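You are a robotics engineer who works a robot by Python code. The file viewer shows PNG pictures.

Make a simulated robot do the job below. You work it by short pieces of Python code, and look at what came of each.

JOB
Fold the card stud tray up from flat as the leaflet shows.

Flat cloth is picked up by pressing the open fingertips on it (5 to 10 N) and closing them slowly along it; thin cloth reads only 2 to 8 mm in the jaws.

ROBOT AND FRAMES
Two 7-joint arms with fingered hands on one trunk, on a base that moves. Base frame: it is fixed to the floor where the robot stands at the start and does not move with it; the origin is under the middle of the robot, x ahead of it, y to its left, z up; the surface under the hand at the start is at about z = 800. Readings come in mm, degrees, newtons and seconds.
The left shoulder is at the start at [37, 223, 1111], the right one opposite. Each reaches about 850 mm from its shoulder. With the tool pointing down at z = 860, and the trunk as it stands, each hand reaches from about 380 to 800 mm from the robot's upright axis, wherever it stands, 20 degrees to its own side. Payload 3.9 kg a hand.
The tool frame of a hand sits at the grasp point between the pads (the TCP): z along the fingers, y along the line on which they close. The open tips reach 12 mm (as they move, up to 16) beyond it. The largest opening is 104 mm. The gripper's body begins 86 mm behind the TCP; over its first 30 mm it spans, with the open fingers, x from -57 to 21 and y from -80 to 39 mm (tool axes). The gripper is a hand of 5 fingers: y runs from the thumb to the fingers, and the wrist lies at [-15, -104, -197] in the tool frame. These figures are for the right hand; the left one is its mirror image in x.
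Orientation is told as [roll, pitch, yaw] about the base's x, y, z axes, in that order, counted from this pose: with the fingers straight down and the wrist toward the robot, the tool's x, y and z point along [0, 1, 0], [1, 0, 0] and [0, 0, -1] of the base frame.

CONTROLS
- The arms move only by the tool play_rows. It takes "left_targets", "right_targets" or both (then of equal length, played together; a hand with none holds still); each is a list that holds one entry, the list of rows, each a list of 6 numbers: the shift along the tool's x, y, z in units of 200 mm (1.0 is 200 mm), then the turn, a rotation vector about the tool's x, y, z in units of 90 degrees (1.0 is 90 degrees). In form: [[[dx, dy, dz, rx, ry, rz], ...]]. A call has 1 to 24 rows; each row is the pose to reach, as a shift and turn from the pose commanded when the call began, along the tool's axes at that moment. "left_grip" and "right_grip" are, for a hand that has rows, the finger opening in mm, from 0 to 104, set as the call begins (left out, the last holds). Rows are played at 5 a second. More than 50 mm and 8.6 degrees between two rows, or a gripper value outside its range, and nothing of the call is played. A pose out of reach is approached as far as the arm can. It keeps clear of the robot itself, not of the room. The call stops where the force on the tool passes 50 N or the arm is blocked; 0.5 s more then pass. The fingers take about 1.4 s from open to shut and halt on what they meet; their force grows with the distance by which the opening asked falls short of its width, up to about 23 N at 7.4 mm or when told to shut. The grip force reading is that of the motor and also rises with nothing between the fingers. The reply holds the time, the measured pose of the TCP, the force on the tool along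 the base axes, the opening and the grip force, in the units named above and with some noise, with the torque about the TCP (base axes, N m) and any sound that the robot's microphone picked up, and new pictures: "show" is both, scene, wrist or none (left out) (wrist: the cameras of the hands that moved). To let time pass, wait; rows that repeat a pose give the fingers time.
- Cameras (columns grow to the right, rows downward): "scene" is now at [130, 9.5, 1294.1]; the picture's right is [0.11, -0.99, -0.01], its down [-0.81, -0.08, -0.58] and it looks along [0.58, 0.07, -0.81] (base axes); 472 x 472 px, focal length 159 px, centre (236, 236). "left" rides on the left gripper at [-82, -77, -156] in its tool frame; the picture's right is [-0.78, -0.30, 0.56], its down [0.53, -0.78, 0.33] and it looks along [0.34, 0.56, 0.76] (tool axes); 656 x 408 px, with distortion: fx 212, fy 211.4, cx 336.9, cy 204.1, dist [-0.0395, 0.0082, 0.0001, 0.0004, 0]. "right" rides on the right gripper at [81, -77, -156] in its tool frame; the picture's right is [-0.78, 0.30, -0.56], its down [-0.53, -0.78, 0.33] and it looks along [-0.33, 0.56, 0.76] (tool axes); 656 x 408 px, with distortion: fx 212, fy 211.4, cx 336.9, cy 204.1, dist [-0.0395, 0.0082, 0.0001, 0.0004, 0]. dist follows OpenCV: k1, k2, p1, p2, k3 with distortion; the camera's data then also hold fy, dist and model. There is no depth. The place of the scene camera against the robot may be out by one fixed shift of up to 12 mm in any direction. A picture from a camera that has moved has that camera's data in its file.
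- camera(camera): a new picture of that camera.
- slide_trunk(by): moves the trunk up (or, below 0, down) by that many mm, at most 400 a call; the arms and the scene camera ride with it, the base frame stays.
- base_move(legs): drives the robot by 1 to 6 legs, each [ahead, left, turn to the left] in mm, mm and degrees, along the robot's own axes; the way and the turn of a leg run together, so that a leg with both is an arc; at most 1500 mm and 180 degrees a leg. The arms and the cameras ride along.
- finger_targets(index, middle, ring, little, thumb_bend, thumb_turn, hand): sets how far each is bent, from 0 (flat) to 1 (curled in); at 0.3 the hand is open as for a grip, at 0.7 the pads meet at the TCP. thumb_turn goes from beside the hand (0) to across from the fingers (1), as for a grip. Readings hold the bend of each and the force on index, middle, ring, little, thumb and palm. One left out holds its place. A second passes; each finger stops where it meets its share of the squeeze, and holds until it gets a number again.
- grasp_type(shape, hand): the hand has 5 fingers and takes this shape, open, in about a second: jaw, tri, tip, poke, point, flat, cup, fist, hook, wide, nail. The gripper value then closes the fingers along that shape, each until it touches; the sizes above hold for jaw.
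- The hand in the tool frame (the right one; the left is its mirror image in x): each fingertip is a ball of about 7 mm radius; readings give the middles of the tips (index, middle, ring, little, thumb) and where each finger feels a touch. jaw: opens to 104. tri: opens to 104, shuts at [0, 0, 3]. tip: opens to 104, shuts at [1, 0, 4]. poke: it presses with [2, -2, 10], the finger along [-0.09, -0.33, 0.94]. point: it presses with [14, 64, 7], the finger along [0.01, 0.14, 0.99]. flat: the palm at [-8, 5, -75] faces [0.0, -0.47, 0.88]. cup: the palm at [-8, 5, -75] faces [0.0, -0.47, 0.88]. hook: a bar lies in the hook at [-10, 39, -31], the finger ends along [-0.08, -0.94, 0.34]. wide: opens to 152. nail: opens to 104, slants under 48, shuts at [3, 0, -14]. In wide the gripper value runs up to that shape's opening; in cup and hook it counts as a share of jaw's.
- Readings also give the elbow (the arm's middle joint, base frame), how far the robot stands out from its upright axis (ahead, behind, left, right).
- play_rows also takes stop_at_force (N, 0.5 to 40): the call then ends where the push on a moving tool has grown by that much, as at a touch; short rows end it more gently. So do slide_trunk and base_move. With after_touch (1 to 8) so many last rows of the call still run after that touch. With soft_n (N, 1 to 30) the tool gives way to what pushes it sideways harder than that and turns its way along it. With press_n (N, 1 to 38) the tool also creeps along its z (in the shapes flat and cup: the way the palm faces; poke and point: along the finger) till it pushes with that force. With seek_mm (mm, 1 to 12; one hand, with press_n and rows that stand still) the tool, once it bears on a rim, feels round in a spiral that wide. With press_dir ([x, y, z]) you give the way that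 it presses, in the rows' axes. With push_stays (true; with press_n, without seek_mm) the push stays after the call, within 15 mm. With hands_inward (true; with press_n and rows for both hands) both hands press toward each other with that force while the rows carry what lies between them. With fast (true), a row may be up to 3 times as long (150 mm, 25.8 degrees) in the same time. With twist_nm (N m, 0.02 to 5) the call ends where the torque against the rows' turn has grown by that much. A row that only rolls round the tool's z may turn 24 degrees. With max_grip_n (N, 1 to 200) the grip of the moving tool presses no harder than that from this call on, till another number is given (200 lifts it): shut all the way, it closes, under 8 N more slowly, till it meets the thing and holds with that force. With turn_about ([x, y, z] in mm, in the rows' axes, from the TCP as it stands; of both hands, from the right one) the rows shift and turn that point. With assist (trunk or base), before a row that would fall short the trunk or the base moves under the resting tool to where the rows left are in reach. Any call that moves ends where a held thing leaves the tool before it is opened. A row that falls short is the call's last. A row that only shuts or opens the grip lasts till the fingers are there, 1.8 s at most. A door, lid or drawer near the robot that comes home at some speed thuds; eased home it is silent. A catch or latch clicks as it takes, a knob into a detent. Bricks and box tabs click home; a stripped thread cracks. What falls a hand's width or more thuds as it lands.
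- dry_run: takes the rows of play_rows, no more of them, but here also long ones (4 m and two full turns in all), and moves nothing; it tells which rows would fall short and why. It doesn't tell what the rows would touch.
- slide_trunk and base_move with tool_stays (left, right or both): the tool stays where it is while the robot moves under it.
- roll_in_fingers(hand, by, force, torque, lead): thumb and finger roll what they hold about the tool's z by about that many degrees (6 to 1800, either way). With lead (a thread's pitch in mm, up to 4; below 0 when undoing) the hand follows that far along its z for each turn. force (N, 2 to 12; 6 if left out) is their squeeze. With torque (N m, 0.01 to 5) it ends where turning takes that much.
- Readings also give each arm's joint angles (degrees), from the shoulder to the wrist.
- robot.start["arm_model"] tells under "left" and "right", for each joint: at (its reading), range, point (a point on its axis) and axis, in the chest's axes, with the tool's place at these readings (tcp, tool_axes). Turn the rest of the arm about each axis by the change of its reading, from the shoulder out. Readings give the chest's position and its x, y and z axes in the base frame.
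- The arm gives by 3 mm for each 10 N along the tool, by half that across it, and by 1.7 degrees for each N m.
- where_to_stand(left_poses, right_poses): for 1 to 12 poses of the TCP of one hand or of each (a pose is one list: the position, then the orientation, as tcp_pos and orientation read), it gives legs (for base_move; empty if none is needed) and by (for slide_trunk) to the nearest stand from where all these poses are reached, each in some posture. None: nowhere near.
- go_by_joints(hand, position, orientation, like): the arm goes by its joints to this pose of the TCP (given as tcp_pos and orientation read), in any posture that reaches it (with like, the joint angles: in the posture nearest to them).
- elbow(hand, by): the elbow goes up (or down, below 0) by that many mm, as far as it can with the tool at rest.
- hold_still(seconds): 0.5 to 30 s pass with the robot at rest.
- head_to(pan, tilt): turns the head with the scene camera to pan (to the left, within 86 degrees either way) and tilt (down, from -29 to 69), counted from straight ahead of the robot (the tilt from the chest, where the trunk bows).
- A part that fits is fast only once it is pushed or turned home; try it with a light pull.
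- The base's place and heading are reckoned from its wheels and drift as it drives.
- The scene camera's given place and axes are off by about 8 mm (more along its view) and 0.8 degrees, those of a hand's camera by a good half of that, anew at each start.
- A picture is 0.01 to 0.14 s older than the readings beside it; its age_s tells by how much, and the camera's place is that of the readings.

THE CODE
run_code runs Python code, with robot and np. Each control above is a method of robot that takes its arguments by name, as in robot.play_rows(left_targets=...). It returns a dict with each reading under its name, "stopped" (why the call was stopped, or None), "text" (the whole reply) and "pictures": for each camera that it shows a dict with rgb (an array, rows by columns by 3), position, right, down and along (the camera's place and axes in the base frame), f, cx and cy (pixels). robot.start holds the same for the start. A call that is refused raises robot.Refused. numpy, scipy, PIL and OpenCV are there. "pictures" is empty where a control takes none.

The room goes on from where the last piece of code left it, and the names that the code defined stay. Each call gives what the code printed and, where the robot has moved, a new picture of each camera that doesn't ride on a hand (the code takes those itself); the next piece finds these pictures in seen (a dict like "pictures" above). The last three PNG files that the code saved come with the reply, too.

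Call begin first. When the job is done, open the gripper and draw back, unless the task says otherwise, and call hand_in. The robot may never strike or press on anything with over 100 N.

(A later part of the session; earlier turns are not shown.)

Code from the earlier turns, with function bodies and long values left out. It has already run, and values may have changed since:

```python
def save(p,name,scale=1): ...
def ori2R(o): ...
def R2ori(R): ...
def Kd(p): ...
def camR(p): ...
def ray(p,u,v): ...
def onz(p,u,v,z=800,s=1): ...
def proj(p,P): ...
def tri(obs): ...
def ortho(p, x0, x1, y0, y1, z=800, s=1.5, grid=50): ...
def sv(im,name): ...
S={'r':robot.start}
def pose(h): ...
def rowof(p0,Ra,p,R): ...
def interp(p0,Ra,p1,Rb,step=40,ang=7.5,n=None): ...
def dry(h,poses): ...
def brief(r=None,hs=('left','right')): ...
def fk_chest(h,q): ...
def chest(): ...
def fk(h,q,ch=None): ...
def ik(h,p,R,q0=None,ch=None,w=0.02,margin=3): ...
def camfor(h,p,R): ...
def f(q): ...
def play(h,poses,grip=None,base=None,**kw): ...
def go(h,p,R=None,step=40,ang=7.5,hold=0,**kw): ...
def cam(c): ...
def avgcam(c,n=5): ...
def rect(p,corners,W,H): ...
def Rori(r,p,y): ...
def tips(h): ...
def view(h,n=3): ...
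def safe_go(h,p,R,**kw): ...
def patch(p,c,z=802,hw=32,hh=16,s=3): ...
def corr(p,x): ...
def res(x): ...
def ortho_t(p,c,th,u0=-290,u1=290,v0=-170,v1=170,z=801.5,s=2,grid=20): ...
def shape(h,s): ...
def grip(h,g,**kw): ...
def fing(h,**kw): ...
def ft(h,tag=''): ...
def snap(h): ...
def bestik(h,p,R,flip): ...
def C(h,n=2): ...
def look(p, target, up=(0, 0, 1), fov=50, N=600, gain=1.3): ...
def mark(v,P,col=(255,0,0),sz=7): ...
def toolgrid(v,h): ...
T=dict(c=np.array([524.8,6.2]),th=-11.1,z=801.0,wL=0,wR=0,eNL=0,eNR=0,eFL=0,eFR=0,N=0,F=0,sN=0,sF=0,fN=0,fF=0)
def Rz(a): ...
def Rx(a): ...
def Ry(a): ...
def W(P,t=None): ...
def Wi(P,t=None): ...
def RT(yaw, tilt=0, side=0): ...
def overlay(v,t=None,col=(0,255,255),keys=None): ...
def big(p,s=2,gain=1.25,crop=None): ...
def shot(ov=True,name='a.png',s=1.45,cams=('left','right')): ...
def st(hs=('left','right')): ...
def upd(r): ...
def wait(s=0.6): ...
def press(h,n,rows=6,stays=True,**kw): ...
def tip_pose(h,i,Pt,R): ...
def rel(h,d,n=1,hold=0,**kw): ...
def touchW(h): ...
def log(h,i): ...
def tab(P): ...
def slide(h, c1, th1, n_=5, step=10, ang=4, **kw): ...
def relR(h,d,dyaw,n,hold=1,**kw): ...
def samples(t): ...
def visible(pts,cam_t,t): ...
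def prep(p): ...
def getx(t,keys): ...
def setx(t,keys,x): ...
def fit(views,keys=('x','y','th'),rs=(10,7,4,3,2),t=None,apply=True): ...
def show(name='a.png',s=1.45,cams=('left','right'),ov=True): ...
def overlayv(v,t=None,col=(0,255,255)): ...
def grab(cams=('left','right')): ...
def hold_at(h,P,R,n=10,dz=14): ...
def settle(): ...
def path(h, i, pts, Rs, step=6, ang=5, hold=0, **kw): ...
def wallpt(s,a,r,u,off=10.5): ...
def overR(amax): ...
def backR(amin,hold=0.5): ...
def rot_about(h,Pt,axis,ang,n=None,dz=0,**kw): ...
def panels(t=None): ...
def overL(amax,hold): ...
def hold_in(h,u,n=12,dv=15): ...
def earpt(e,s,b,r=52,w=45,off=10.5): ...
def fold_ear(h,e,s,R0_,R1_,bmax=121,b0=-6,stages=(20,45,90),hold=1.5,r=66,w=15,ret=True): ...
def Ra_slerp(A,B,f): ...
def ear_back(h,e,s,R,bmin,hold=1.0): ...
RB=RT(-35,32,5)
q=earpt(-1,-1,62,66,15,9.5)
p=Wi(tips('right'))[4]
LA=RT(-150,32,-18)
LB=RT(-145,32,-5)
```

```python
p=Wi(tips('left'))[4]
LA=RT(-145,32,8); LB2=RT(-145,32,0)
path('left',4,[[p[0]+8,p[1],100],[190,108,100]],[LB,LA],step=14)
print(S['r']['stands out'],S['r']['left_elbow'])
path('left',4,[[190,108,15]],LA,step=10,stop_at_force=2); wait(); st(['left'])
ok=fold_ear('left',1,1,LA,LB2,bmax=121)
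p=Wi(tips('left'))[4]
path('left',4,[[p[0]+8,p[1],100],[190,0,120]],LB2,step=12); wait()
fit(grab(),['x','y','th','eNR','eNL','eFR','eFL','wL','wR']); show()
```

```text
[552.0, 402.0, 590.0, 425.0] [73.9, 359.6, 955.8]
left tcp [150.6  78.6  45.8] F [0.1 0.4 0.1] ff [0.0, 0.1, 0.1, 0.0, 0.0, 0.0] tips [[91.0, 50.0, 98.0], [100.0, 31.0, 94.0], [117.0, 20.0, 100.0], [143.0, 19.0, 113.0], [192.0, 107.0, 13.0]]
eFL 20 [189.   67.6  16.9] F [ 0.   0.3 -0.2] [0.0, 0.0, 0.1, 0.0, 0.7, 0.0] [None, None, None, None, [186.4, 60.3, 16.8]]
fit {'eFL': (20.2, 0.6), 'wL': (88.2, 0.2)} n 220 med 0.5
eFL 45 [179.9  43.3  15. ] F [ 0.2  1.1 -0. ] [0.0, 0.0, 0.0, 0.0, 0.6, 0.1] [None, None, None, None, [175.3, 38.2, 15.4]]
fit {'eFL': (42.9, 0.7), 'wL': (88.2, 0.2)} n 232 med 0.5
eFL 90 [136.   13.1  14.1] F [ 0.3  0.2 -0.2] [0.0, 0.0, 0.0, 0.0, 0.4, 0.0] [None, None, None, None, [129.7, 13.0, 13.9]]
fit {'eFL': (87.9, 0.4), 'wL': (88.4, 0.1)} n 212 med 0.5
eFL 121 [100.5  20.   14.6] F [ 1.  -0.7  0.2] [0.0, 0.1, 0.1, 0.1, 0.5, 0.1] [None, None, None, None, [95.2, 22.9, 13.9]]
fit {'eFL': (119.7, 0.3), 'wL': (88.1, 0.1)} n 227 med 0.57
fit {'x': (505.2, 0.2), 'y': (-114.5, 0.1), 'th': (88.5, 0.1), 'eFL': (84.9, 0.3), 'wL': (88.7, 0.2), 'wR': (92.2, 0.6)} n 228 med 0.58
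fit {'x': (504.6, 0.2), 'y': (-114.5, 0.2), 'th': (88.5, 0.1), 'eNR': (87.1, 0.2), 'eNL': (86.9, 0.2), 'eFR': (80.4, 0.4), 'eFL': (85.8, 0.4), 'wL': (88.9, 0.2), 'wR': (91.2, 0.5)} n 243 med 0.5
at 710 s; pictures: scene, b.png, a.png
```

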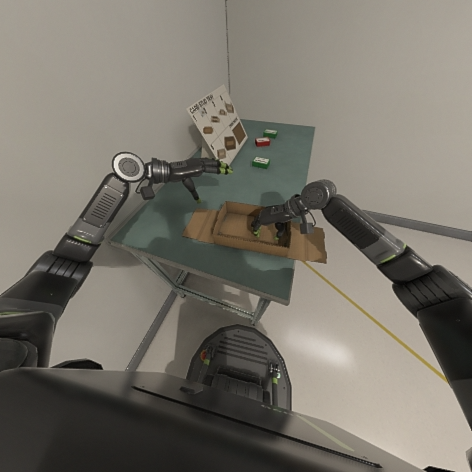

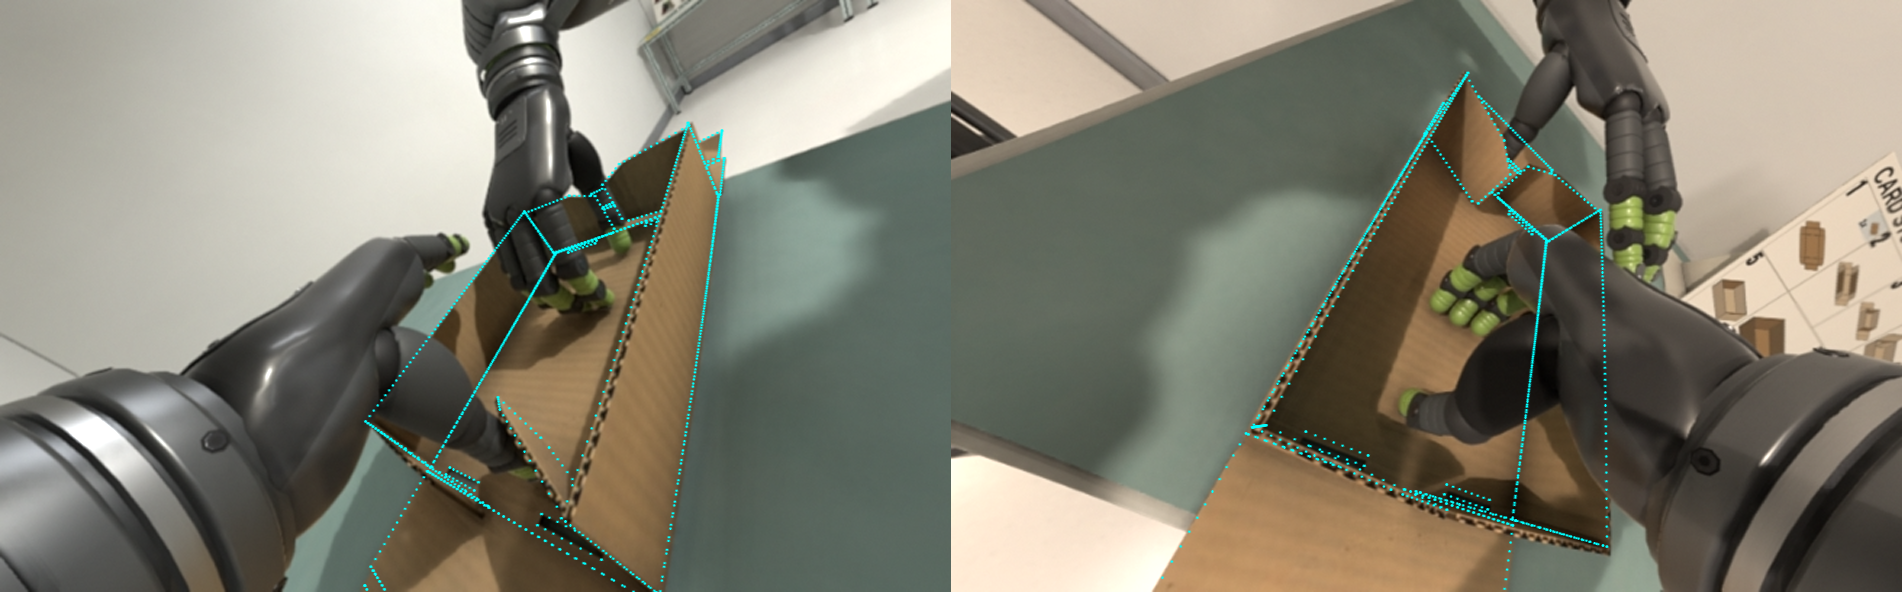

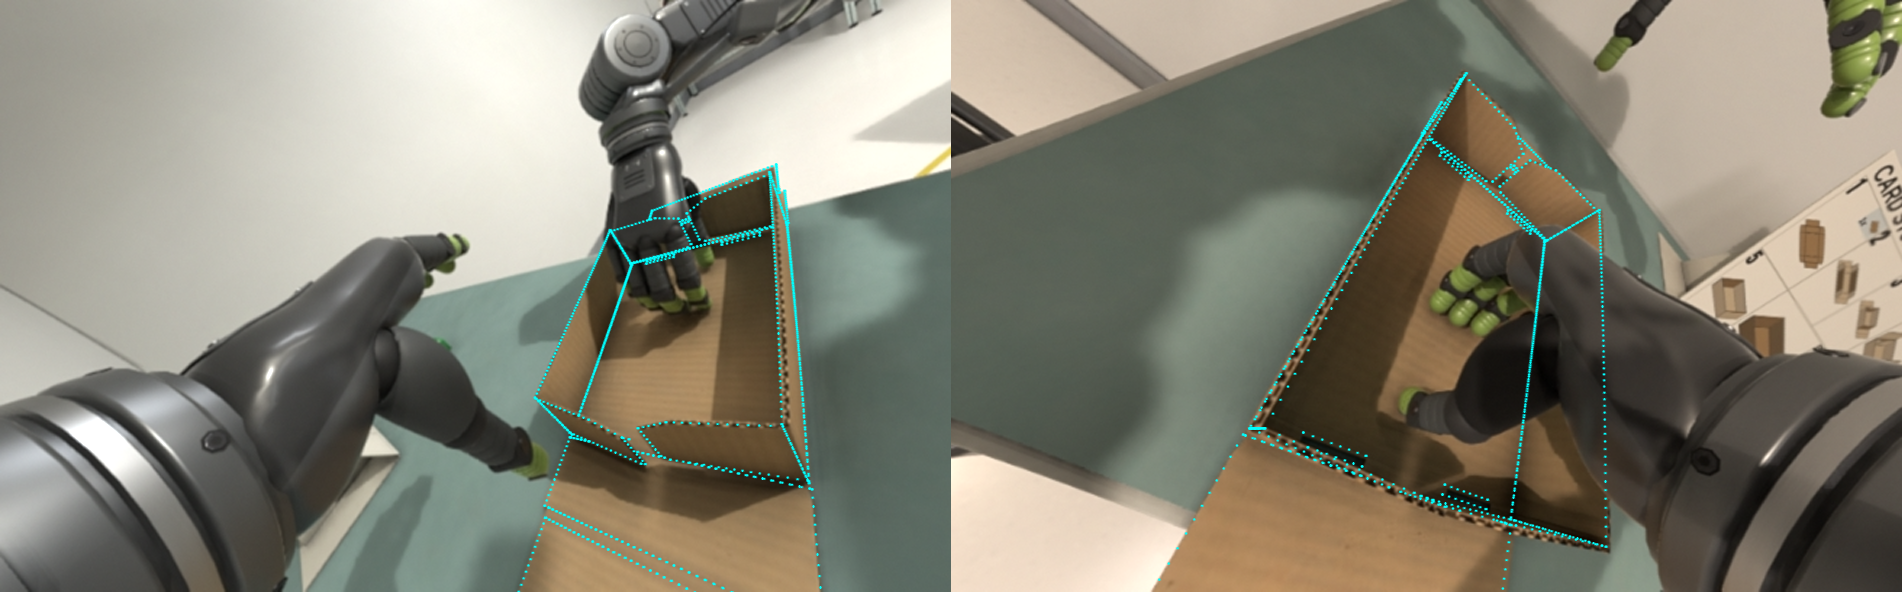

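```python
rel('right',[0,0,110],9)
r=upd(robot.base_move(legs=[[0,-60,0]])); print(r['stopped'],r['robot x, y, heading'])
shape('left','nail'); grip('left',48)
wait(); fit(grab(),['x','y','th'])
LN=RT(-172,28)
q,e=ik('left',tip_pose('left',4,[290,45,30],LN),LN); print(q,e,fk('left',q)[2][3:6])
path('left',4,[[290,45,70]],LN,step=15); print(S['r']['stands out'],S['r']['left_elbow'])
RP=RT(-90,0)
path('right',[0,0,0],[[-10,82.5,120]],RP,step=20,ang=7)
path('right',[0,0,0],[[-10,82.5,42]],RP,step=10,stop_at_force=3); wait(); st()
fit(grab(),['x','y','th','wL','wR']); show()
```

```text
None [1.7, -208.5, -0.1]
fit {'x': (503.9, 0.1), 'y': (-114.6, 0.1), 'th': (88.5, 0.1)} n 266 med 0.51
[ 37.   48.4 -12.1  66.5 113.  -96.1 -85. ] 0.019414178775393497 [[170.3 259.9 934.5]
 [263.9 291.4 933. ]
 [464.8 327.  958.5]]
[552.0, 401.0, 585.0, 424.0] [169.6, 271.6, 951.2]
left tcp [254.6  39.   71.7] F [0.1 0.  0. ] ff [0.0, 0.0, 0.0, 0.1, 0.1, 0.0] tips [[233.0, 38.0, 99.0], [281.0, 34.0, 112.0], [290.0, 19.0, 117.0], [296.0, 8.0, 123.0], [289.0, 45.0, 69.0]]
right tcp [-10.8  82.9  41.3] F [ 0.5 -0.1 -0. ] ff [0.1, 0.1, 0.0, 0.0, 0.0, 0.1] tips [[-5.0, 51.0, 37.0], [-22.0, 51.0, 38.0], [-38.0, 50.0, 42.0], [-52.0, 49.0, 53.0], [-11.0, 116.0, 39.0]]
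fit {'x': (506.2, 0.3), 'y': (-114.4, 0.2), 'th': (88.4, 0.1), 'wL': (86.0, 0.3), 'wR': (91.4, 0.5)} n 216 med 0.54
at 729 s; pictures: scene, a.png
```

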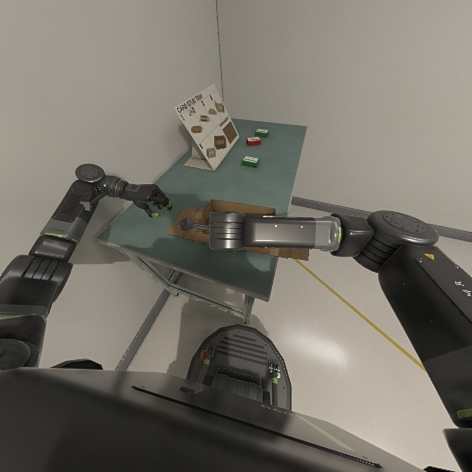

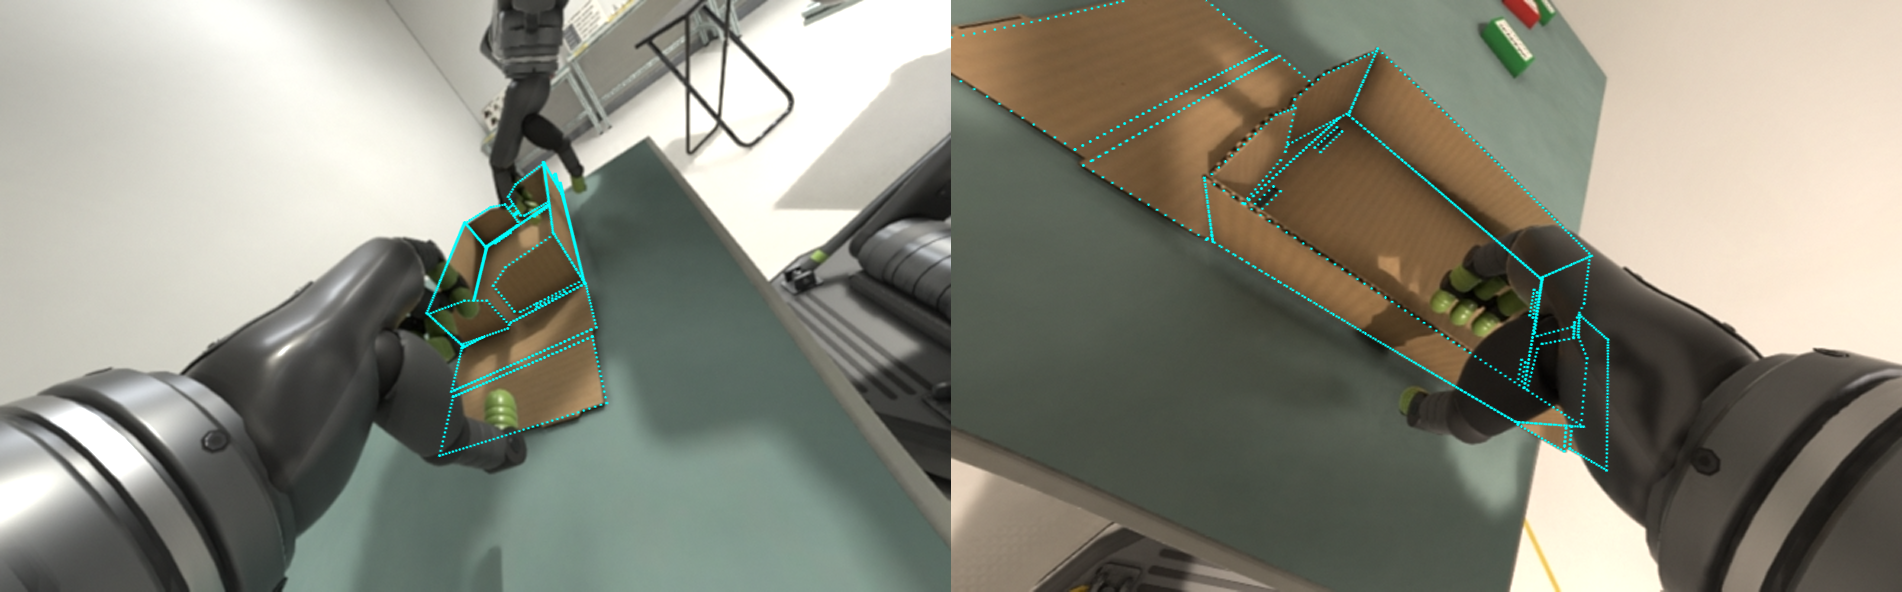

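```python
grip('right',0,max_grip_n=9); wait(); fit(grab(),['x','y','th'])
rot_about('right',[0,-84,-2],[1,0,0],13,stop_at_force=6); wait()
T['rl']=13; fit(grab(),['x','y','th','rl','pt','dz']); show(); st(['right'])
print(panels()['fF'])
```

```text
fit {'x': (505.2, 0.2), 'y': (-117.9, 0.2), 'th': (85.6, 0.1)} n 205 med 0.51
fit {'x': (505.5, 0.3), 'y': (-119.6, 0.2), 'th': (84.4, 0.1), 'rl': (13.1, 0.2), 'pt': (0.4, 0.1), 'dz': (-1.0, 0.4)} n 157 med 0.51
right tcp [-11.1  69.4  78. ] F [-0.2 -0.1 -0.2] ff [4.1, 2.7, 0.6, 0.0, 7.3, 0.1] tips [[-5.0, 66.0, 73.0], [-21.0, 65.0, 73.0], [-38.0, 64.0, 77.0], [-53.0, 60.0, 90.0], [-12.0, 77.0, 77.0]]
[[199.7  73.8  36.8]
 [260.7  73.8  37.2]
 [261.  -78.1   1.8]
 [200.  -78.1   1.4]]
at 735 s; pictures: scene, a.png
```

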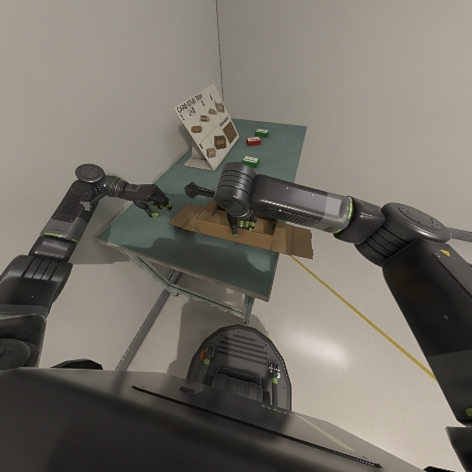

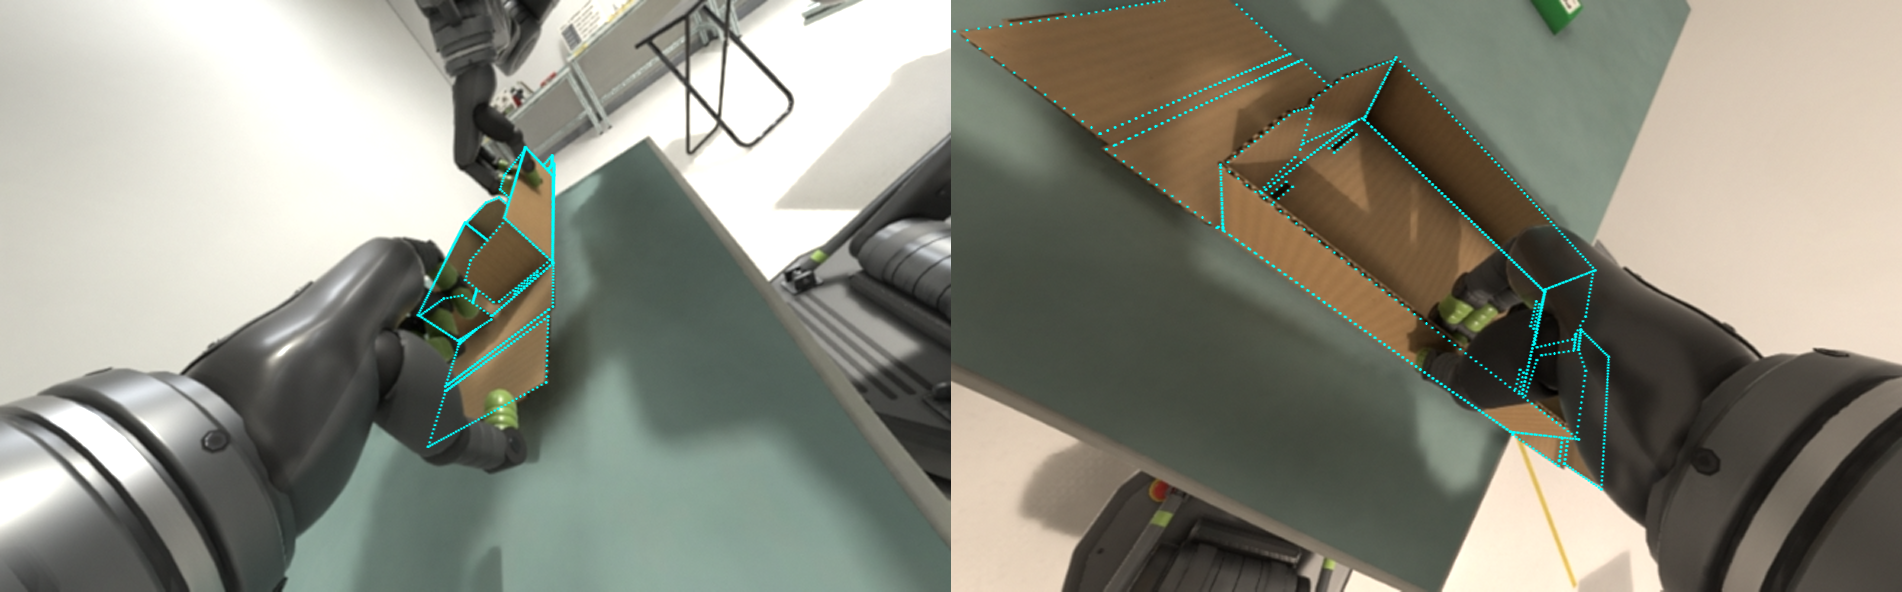

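```python
LN=RT(-174,28)
path('left',4,[[285,40,40],[283,40,14]],LN,step=8,stop_at_force=2); wait(); log('left',4)
path('left',4,[[253,40,13.5]],LN,step=4,stop_at_force=2); wait(); log('left',4); st(['left'])
grab(); show('b.png')
rot_about('right',[0,-84,-2],[1,0,0],-10,stop_at_force=6); wait(); log('left',4)
grip('right',50,max_grip_n=200); wait(); log('left',4)
T['rl']=1; T['pt']=2; T['dz']=4; fit(grab(),['x','y','th','rl','pt','dz','F'],rs=(14,10,7,4,3,2)); show()
```

```text
[282.5  42.6  14.1] F [ 0.1 -0.2 -0.1] [0.0, 0.0, 0.1, 0.1, 0.0, 0.1] []
[253.9  38.8  13. ] F [ 0.2 -0.3  0.2] [0.0, 0.0, 0.0, 0.1, 0.1, 0.0] []
left tcp [219.   34.4  15.4] F [ 0.2 -0.3  0.2] ff [0.0, 0.0, 0.0, 0.1, 0.1, 0.0] tips [[198.0, 34.0, 43.0], [246.0, 28.0, 55.0], [254.0, 13.0, 61.0], [259.0, 2.0, 67.0], [254.0, 39.0, 13.0]]
[252.2  39.3  12.1] F [-0.2  0.1  0.2] [0.1, 0.1, 0.1, 0.0, 0.2, 0.0] [None, None, None, None, [252.3, 38.9, 20.6]]
[253.4  38.7  12.2] F [ 0.1 -0.  -0.3] [0.0, 0.0, 0.0, 0.0, 0.3, 0.1] []
fit {'x': (506.6, 0.3), 'y': (-120.3, 0.2), 'th': (83.8, 0.1), 'rl': (0.3, 0.1), 'pt': (2.3, 0.1), 'dz': (5.4, 0.3), 'F': (2.2, 0.5)} n 175 med 0.5
at 746 s; pictures: scene, b.png, a.png
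```

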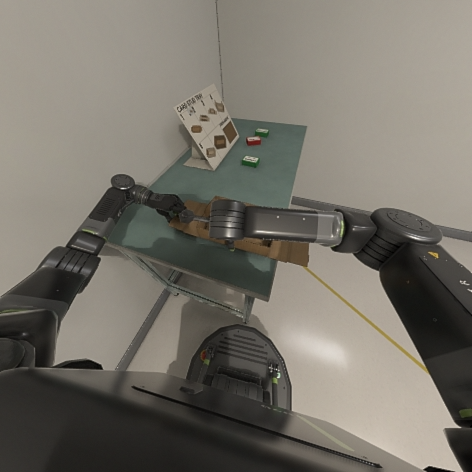

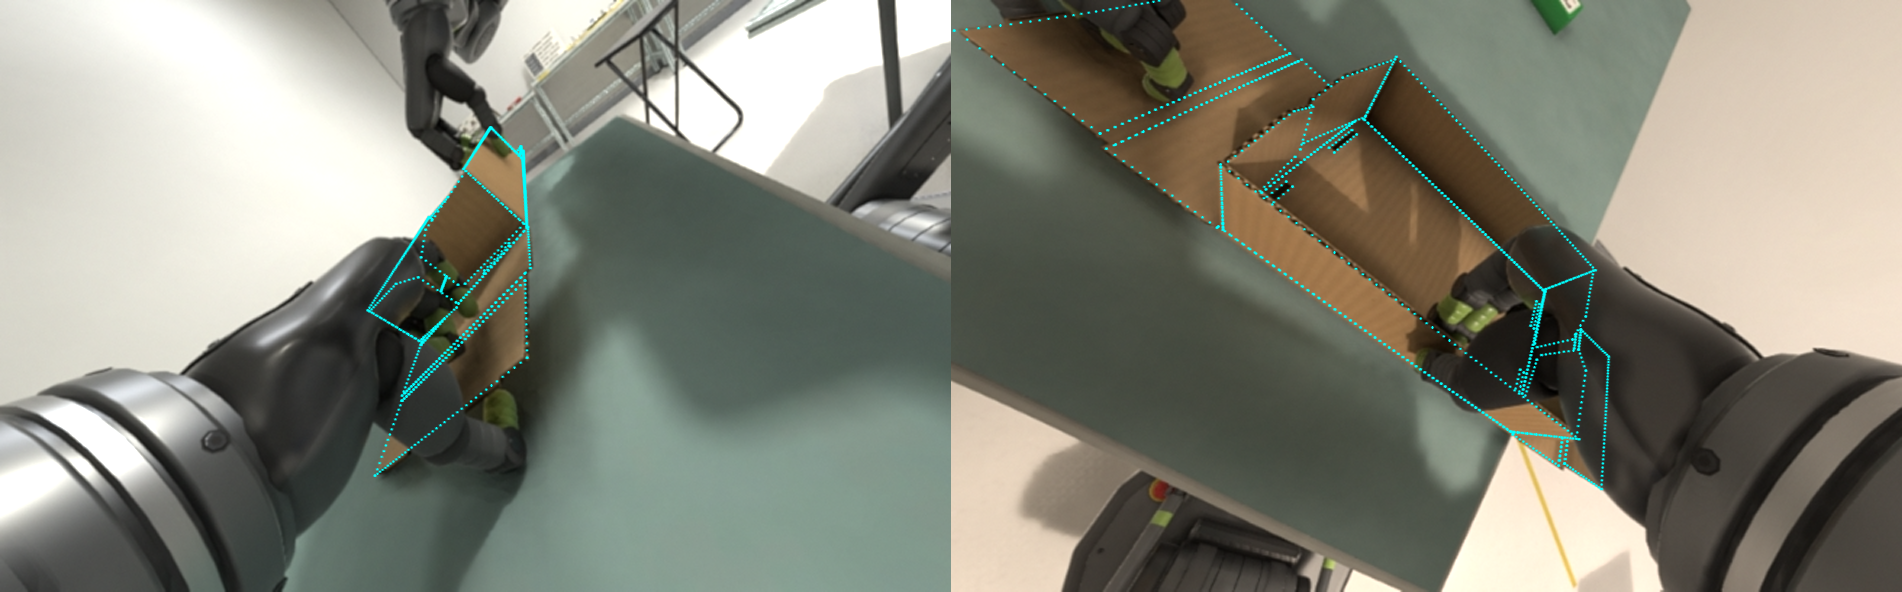

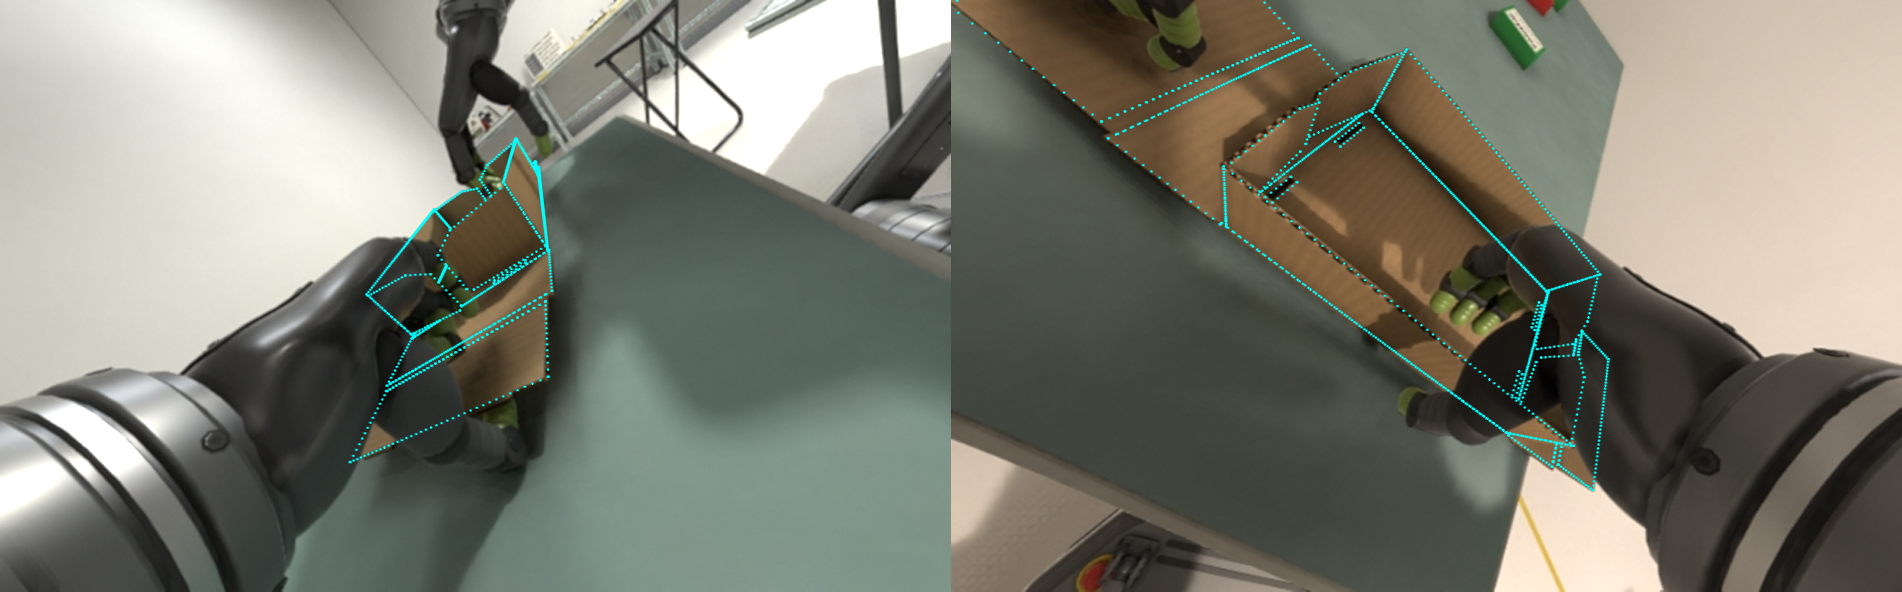

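```python
rel('right',[0,0,65],6)
hold_in('right',-45,n=18)
T.update(rl=0,pt=0,dz=0,F=6,sF=2,fF=2); wait(); fit(grab(),['x','y','th','F','fF']); log('left',4)
def endpt(e,psi,r=120,v=10,off=9):
    a=np.radians(psi); n=np.radians(psi+11)
    return [e*(129+r*np.cos(a)+off*np.sin(n)),v,r*np.sin(a)-off*np.cos(n)]
path('left',4,[endpt(1,11,120,12)],LN,step=4,stop_at_force=4); wait(); log('left',4)
for psi in (25,45):
    rr=path('left',4,[endpt(1,x,120,12) for x in (psi-10,psi-5,psi)],LN,stop_at_force=6); wait(); print(psi,end=' '); log('left',4)
T.update(F=37,sF=8,fF=8); fit(grab(),['F','fF','wL','wR','eFL','eFR'],rs=(14,10,7,4,3,2)); show()
```

```text
t 758.4 stopped stopped in row 7 (right hand): the force on the tool changed by as much as was asked; the commanded pose now lies on the row's line, as far along as the tool got
  right [487.6, -164.5, 814.7] [0.1, 0.0, 82.0] F [-0.2, -0.1, 1.0] open 51.1 ff [0.3, 0.1, 0.0, 0.0, 0.6, 0.1] J [ 78.  22. -83.  86.  87. -54. -23.]
t 760.2 stopped None
  right [487.6, -162.4, 815.0] [0.0, -0.3, 82.0] F [-2.5, -1.8, 17.9] open 50.6 ff [5.4, 1.8, 0.0, 0.0, 11.3, 0.0] J [ 78.  22. -83.  86.  87. -54. -23.]
fit {'x': (506.1, 0.1), 'y': (-120.3, 0.1), 'th': (83.6, 0.1), 'F': (4.8, 0.7), 'fF': (7.7, 1.7)} n 221 med 0.83
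[254.   44.5  12.7] F [ 0.4  0.3 -0.5] [0.1, 0.1, 0.1, 0.1, 0.4, 0.0] [None, None, None, None, [252.4, 44.7, 20.7]]
[248.9  11.3  14.7] F [ 0.2  0.1 -0.8] [0.0, 0.0, 0.1, 0.0, 0.5, 0.0] [None, None, None, None, [247.3, 11.4, 22.8]]
25 [244.9  11.3  43.5] F [ 0.2 -0.1 -1.1] [0.0, 0.0, 0.0, 0.0, 0.9, 0.1] [None, None, None, None, [241.5, 12.1, 49.1]]
45 [220.9  12.4  78.8] F [ 0.8 -0.3 -1. ] [0.1, 0.1, 0.1, 0.0, 1.1, 0.0] [None, None, None, None, [214.9, 12.9, 83.6]]
fit {'F': (47.4, 0.3), 'fF': (-12.5, 0.9), 'wL': (86.7, 0.2), 'wR': (87.8, 0.5), 'eFL': (82.4, 0.7), 'eFR': (82.4, 0.5)} n 279 med 0.78
at 770 s; pictures: scene, a.png
```

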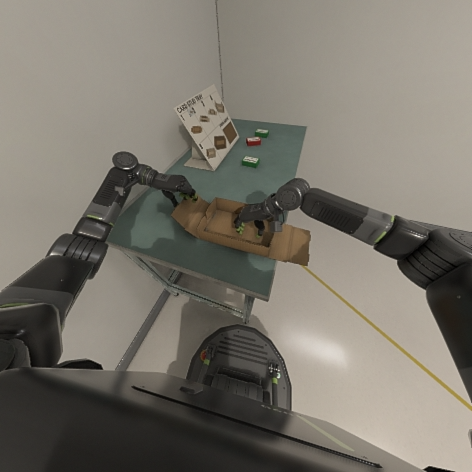

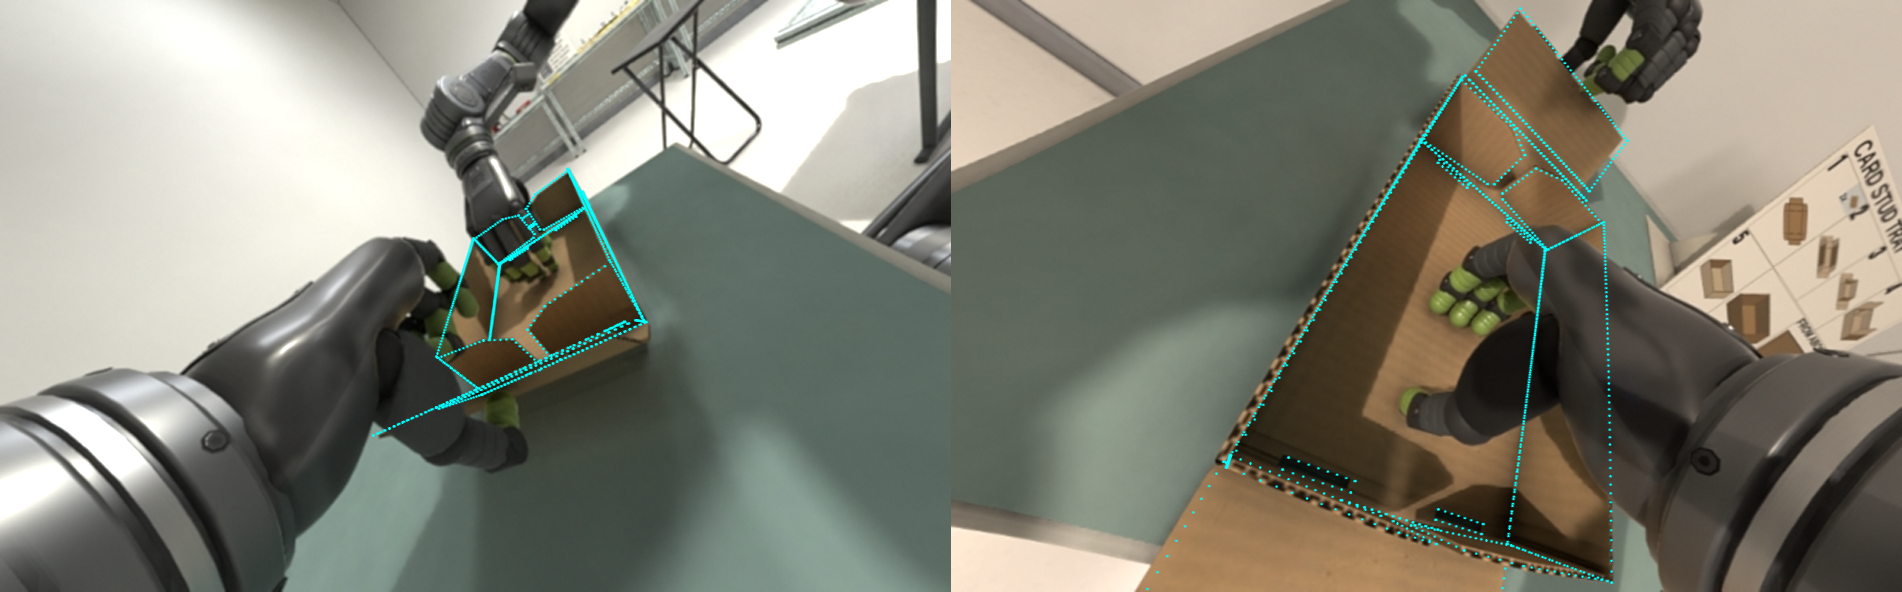

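```python
_getx0,_setx0=getx,setx
def getx(t,keys): return np.array([t['s'+k[1]]+t['f'+k[1]] if k in('bF','bN') else _getx0(t,[k])[0] for k in keys],float)
def setx(t,keys,x):
    t=_setx0(t,[k for k in keys if k not in('bF','bN')],[v for k,v in zip(keys,x) if k not in('bF','bN')])
    for k,v in zip(keys,x):
        if k in('bF','bN'): t['s'+k[1]]=t['f'+k[1]]=v/2
    return t
for psi in (60,75,88,98):
    rr=path('left',4,[endpt(1,x,119,12) for x in (psi-8,psi-4,psi)],LN,stop_at_force=5); wait(); print(psi,end=' '); log('left',4)
    if rr['stopped']: break
T.update(F=86,sF=10,fF=10); fit(grab(),['F','bF','wL','wR'],rs=(14,10,7,4,3,2)); show(); show('b.png',ov=False)
```

```text
60 [194.1  12.  101. ] F [ 1.5  0.2 -0.6] [0.0, 0.0, 0.0, 0.1, 1.0, 0.0] [None, None, None, None, [189.1, 10.9, 102.5]]
75 [170.3  11.  114.8] F [ 1.1 -0.2  0. ] [0.1, 0.0, 0.1, 0.0, 1.1, 0.1] [None, None, None, None, [162.5, 12.1, 113.4]]
88 [141.2  13.1 119.8] F [1.  0.6 0. ] [0.0, 0.0, 0.0, 0.1, 1.0, 0.1] [None, None, None, None, [133.4, 8.1, 114.8]]
98 [123.   12.3 124. ] F [1.8 0.3 0. ] [0.0, 0.0, 0.1, 0.1, 1.5, 0.0] [None, None, None, None, [114.0, 7.3, 117.2]]
fit {'F': (92.2, 0.9), 'bF': (8.7, 2.0), 'wL': (86.5, 0.2), 'wR': (89.8, 0.6)} n 239 med 0.61
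at 779 s; pictures: scene, a.png, b.png
```

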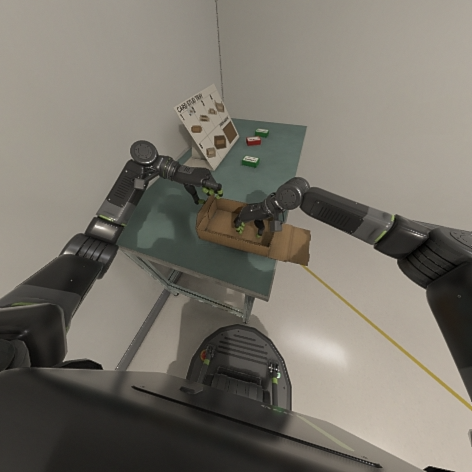

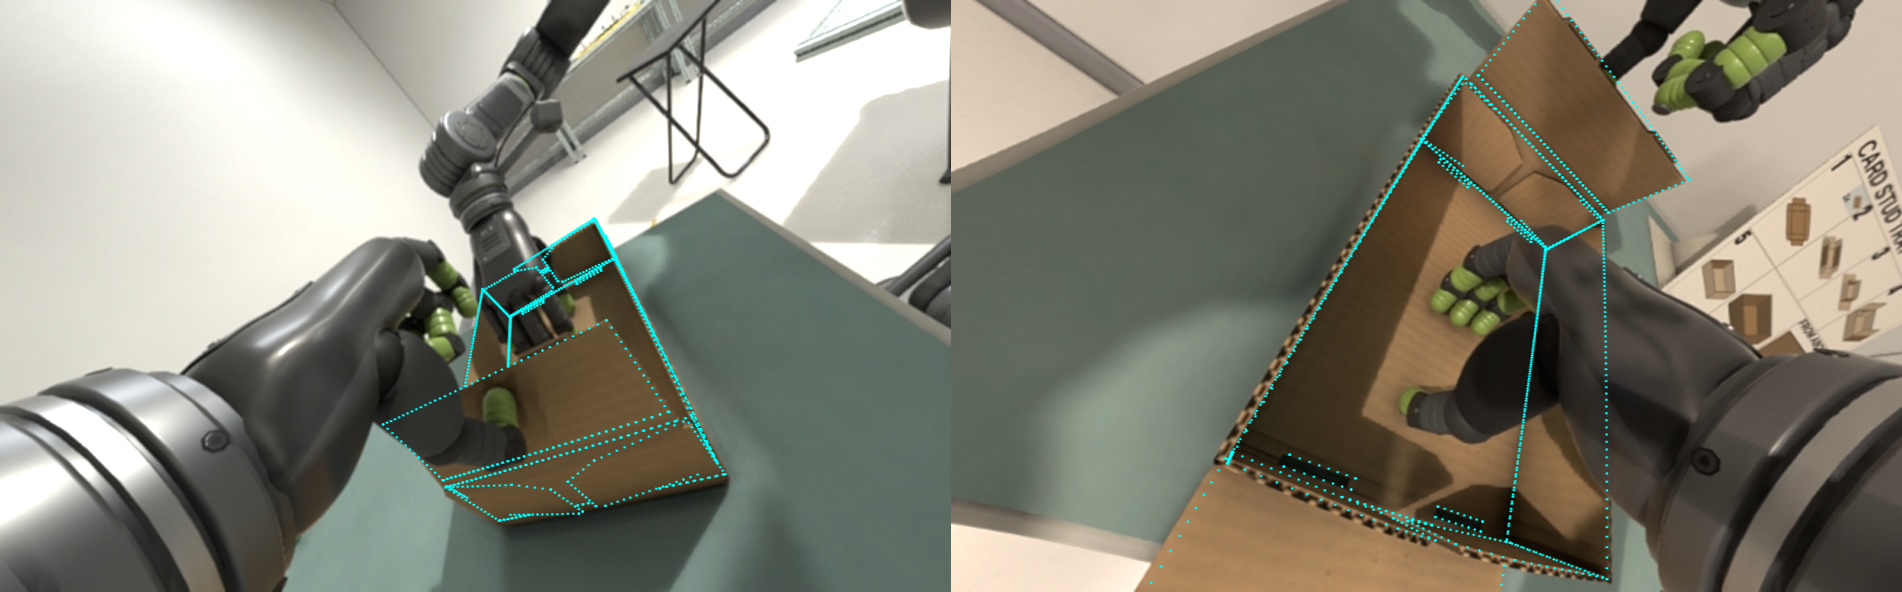

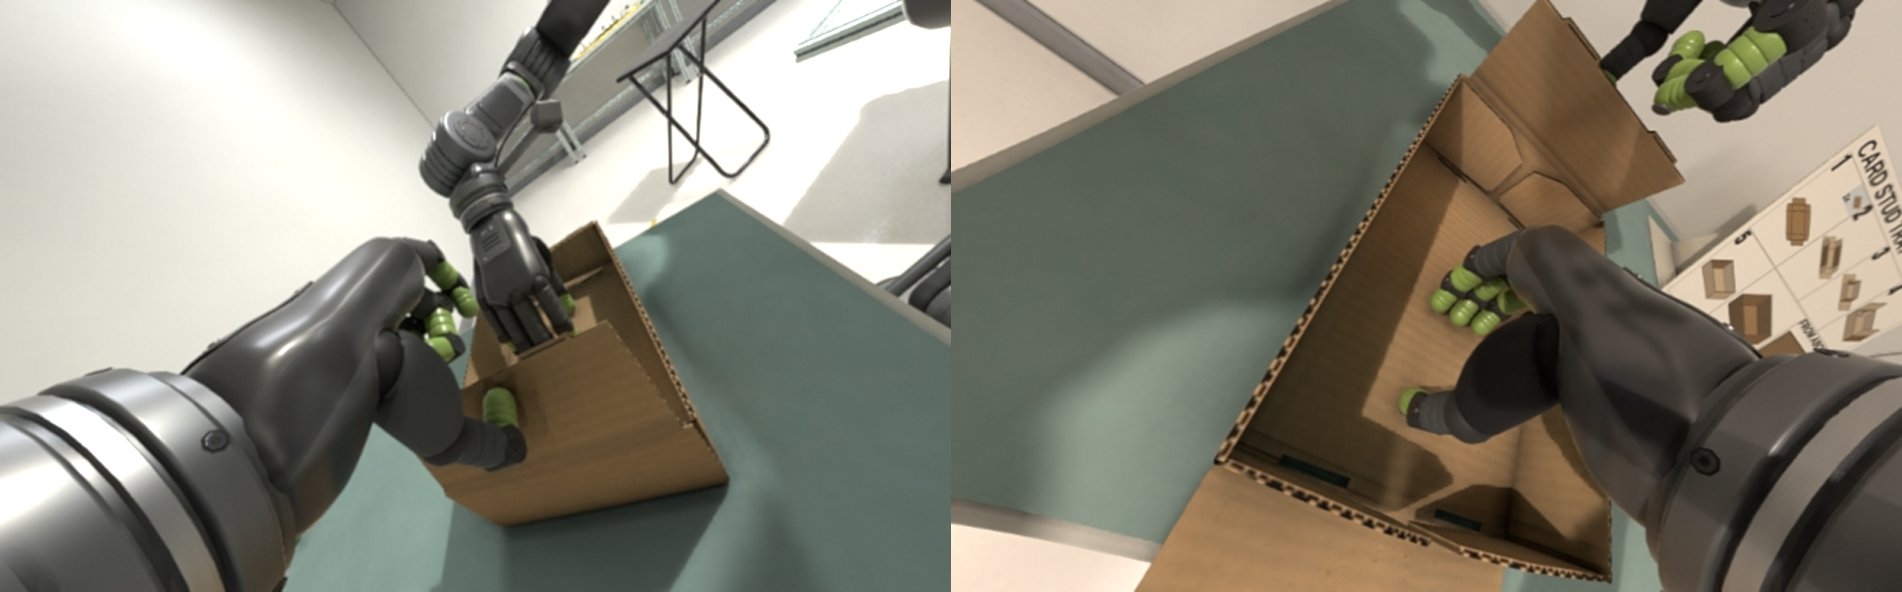

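```python
wait(4)
path('left',4,[endpt(1,x,121,12) for x in (90,80,70,60)]+[[215,12,105],[225,12,160]],LN); wait()
T.update(F=63,sF=1,fF=1); fit(grab(),['F','bF','eFL','eFR'],rs=(14,10,7,4,3,2)); show()
```

```text
fit {'F': (51.2, 0.4), 'bF': (35.2, 1.1), 'eFL': (85.4, 1.0), 'eFR': (81.0, 1.0)} n 251 med 0.5
at 791 s; pictures: scene, a.png
```

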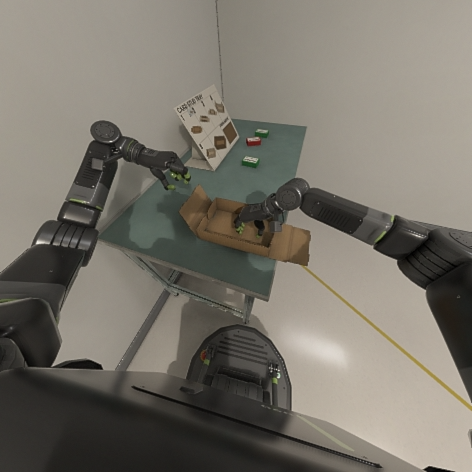

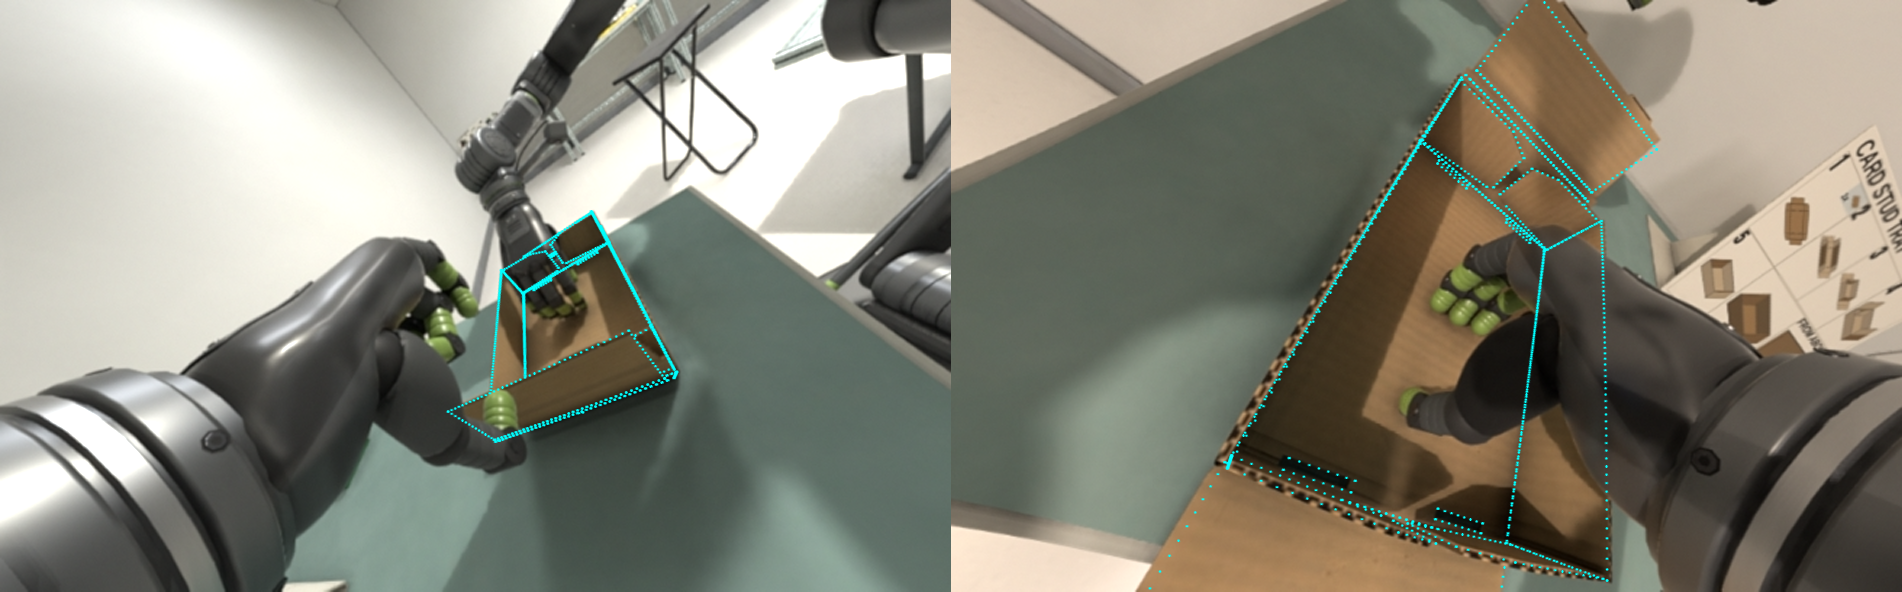

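```python
T.update(F=68,sF=1,fF=1)
rel('right',[0,0,110],9)
path('right',[0,0,0],[[-230,0,130]],RT(-5,20),step=25,ang=7)
shape('right','nail'); grip('right',48)
shape('left','jaw'); grip('left',50)
path('left',[0,0,0],[[200,12,185],[45,15,170]],RT(-178,10),step=25,ang=7)
hold_in('left',45,n=18)
RN=RT(-4,28)
path('right',4,[[-290,12,40],[-286,12,-15]],RN,step=10,stop_at_force=2); wait()
fit(grab(),['x','y','th','N','F','bF']); st(); show()
```

```text
t 814.2 stopped stopped in row 7 (left hand): the force on the tool changed by as much as was asked; the commanded pose now lies on the row's line, as far along as the tool got
  left [494.9, -75.3, 813.9] [0.1, 0.2, -94.2] F [0.5, -0.1, 1.1] open 50.1 ff [0.0, 0.9, 0.1, 0.1, 0.0, 0.1] J [ 57.  33. -46.  86.  87. -84. -57.]
t 816.0 stopped None
  left [494.9, -75.8, 813.6] [0.2, -0.4, -94.2] F [-1.6, 0.7, 17.5] open 50.5 ff [8.2, 1.0, 0.0, 0.0, 8.0, 0.0] J [ 56.  33. -46.  85.  87. -84. -57.]
fit {'x': (504.1, 0.1), 'y': (-119.2, 0.1), 'th': (83.5, 0.1), 'N': (-0.0, 0.3), 'F': (57.0, 2.1), 'bF': (21.7, 6.2)} n 235 med 0.95
left tcp [42.5 13.8 13. ] F [ 1.4  1.7 19.1] ff [2.9, 4.1, 0.0, 0.1, 11.9, 0.0] tips [[10.0, 18.0, 9.0], [11.0, 2.0, 9.0], [10.0, -14.0, 13.0], [10.0, -31.0, 25.0], [75.0, 15.0, 10.0]]
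right tcp [-252.6    4.9  -12.8] F [-0.3  0.3 -0.2] ff [0.0, 0.0, 0.0, 0.0, 0.1, 0.0] tips [[-232.0, 4.0, 14.0], [-279.0, -2.0, 26.0], [-287.0, -16.0, 33.0], [-290.0, -30.0, 37.0], [-287.0, 8.0, -15.0]]
at 824 s; pictures: scene, a.png
```

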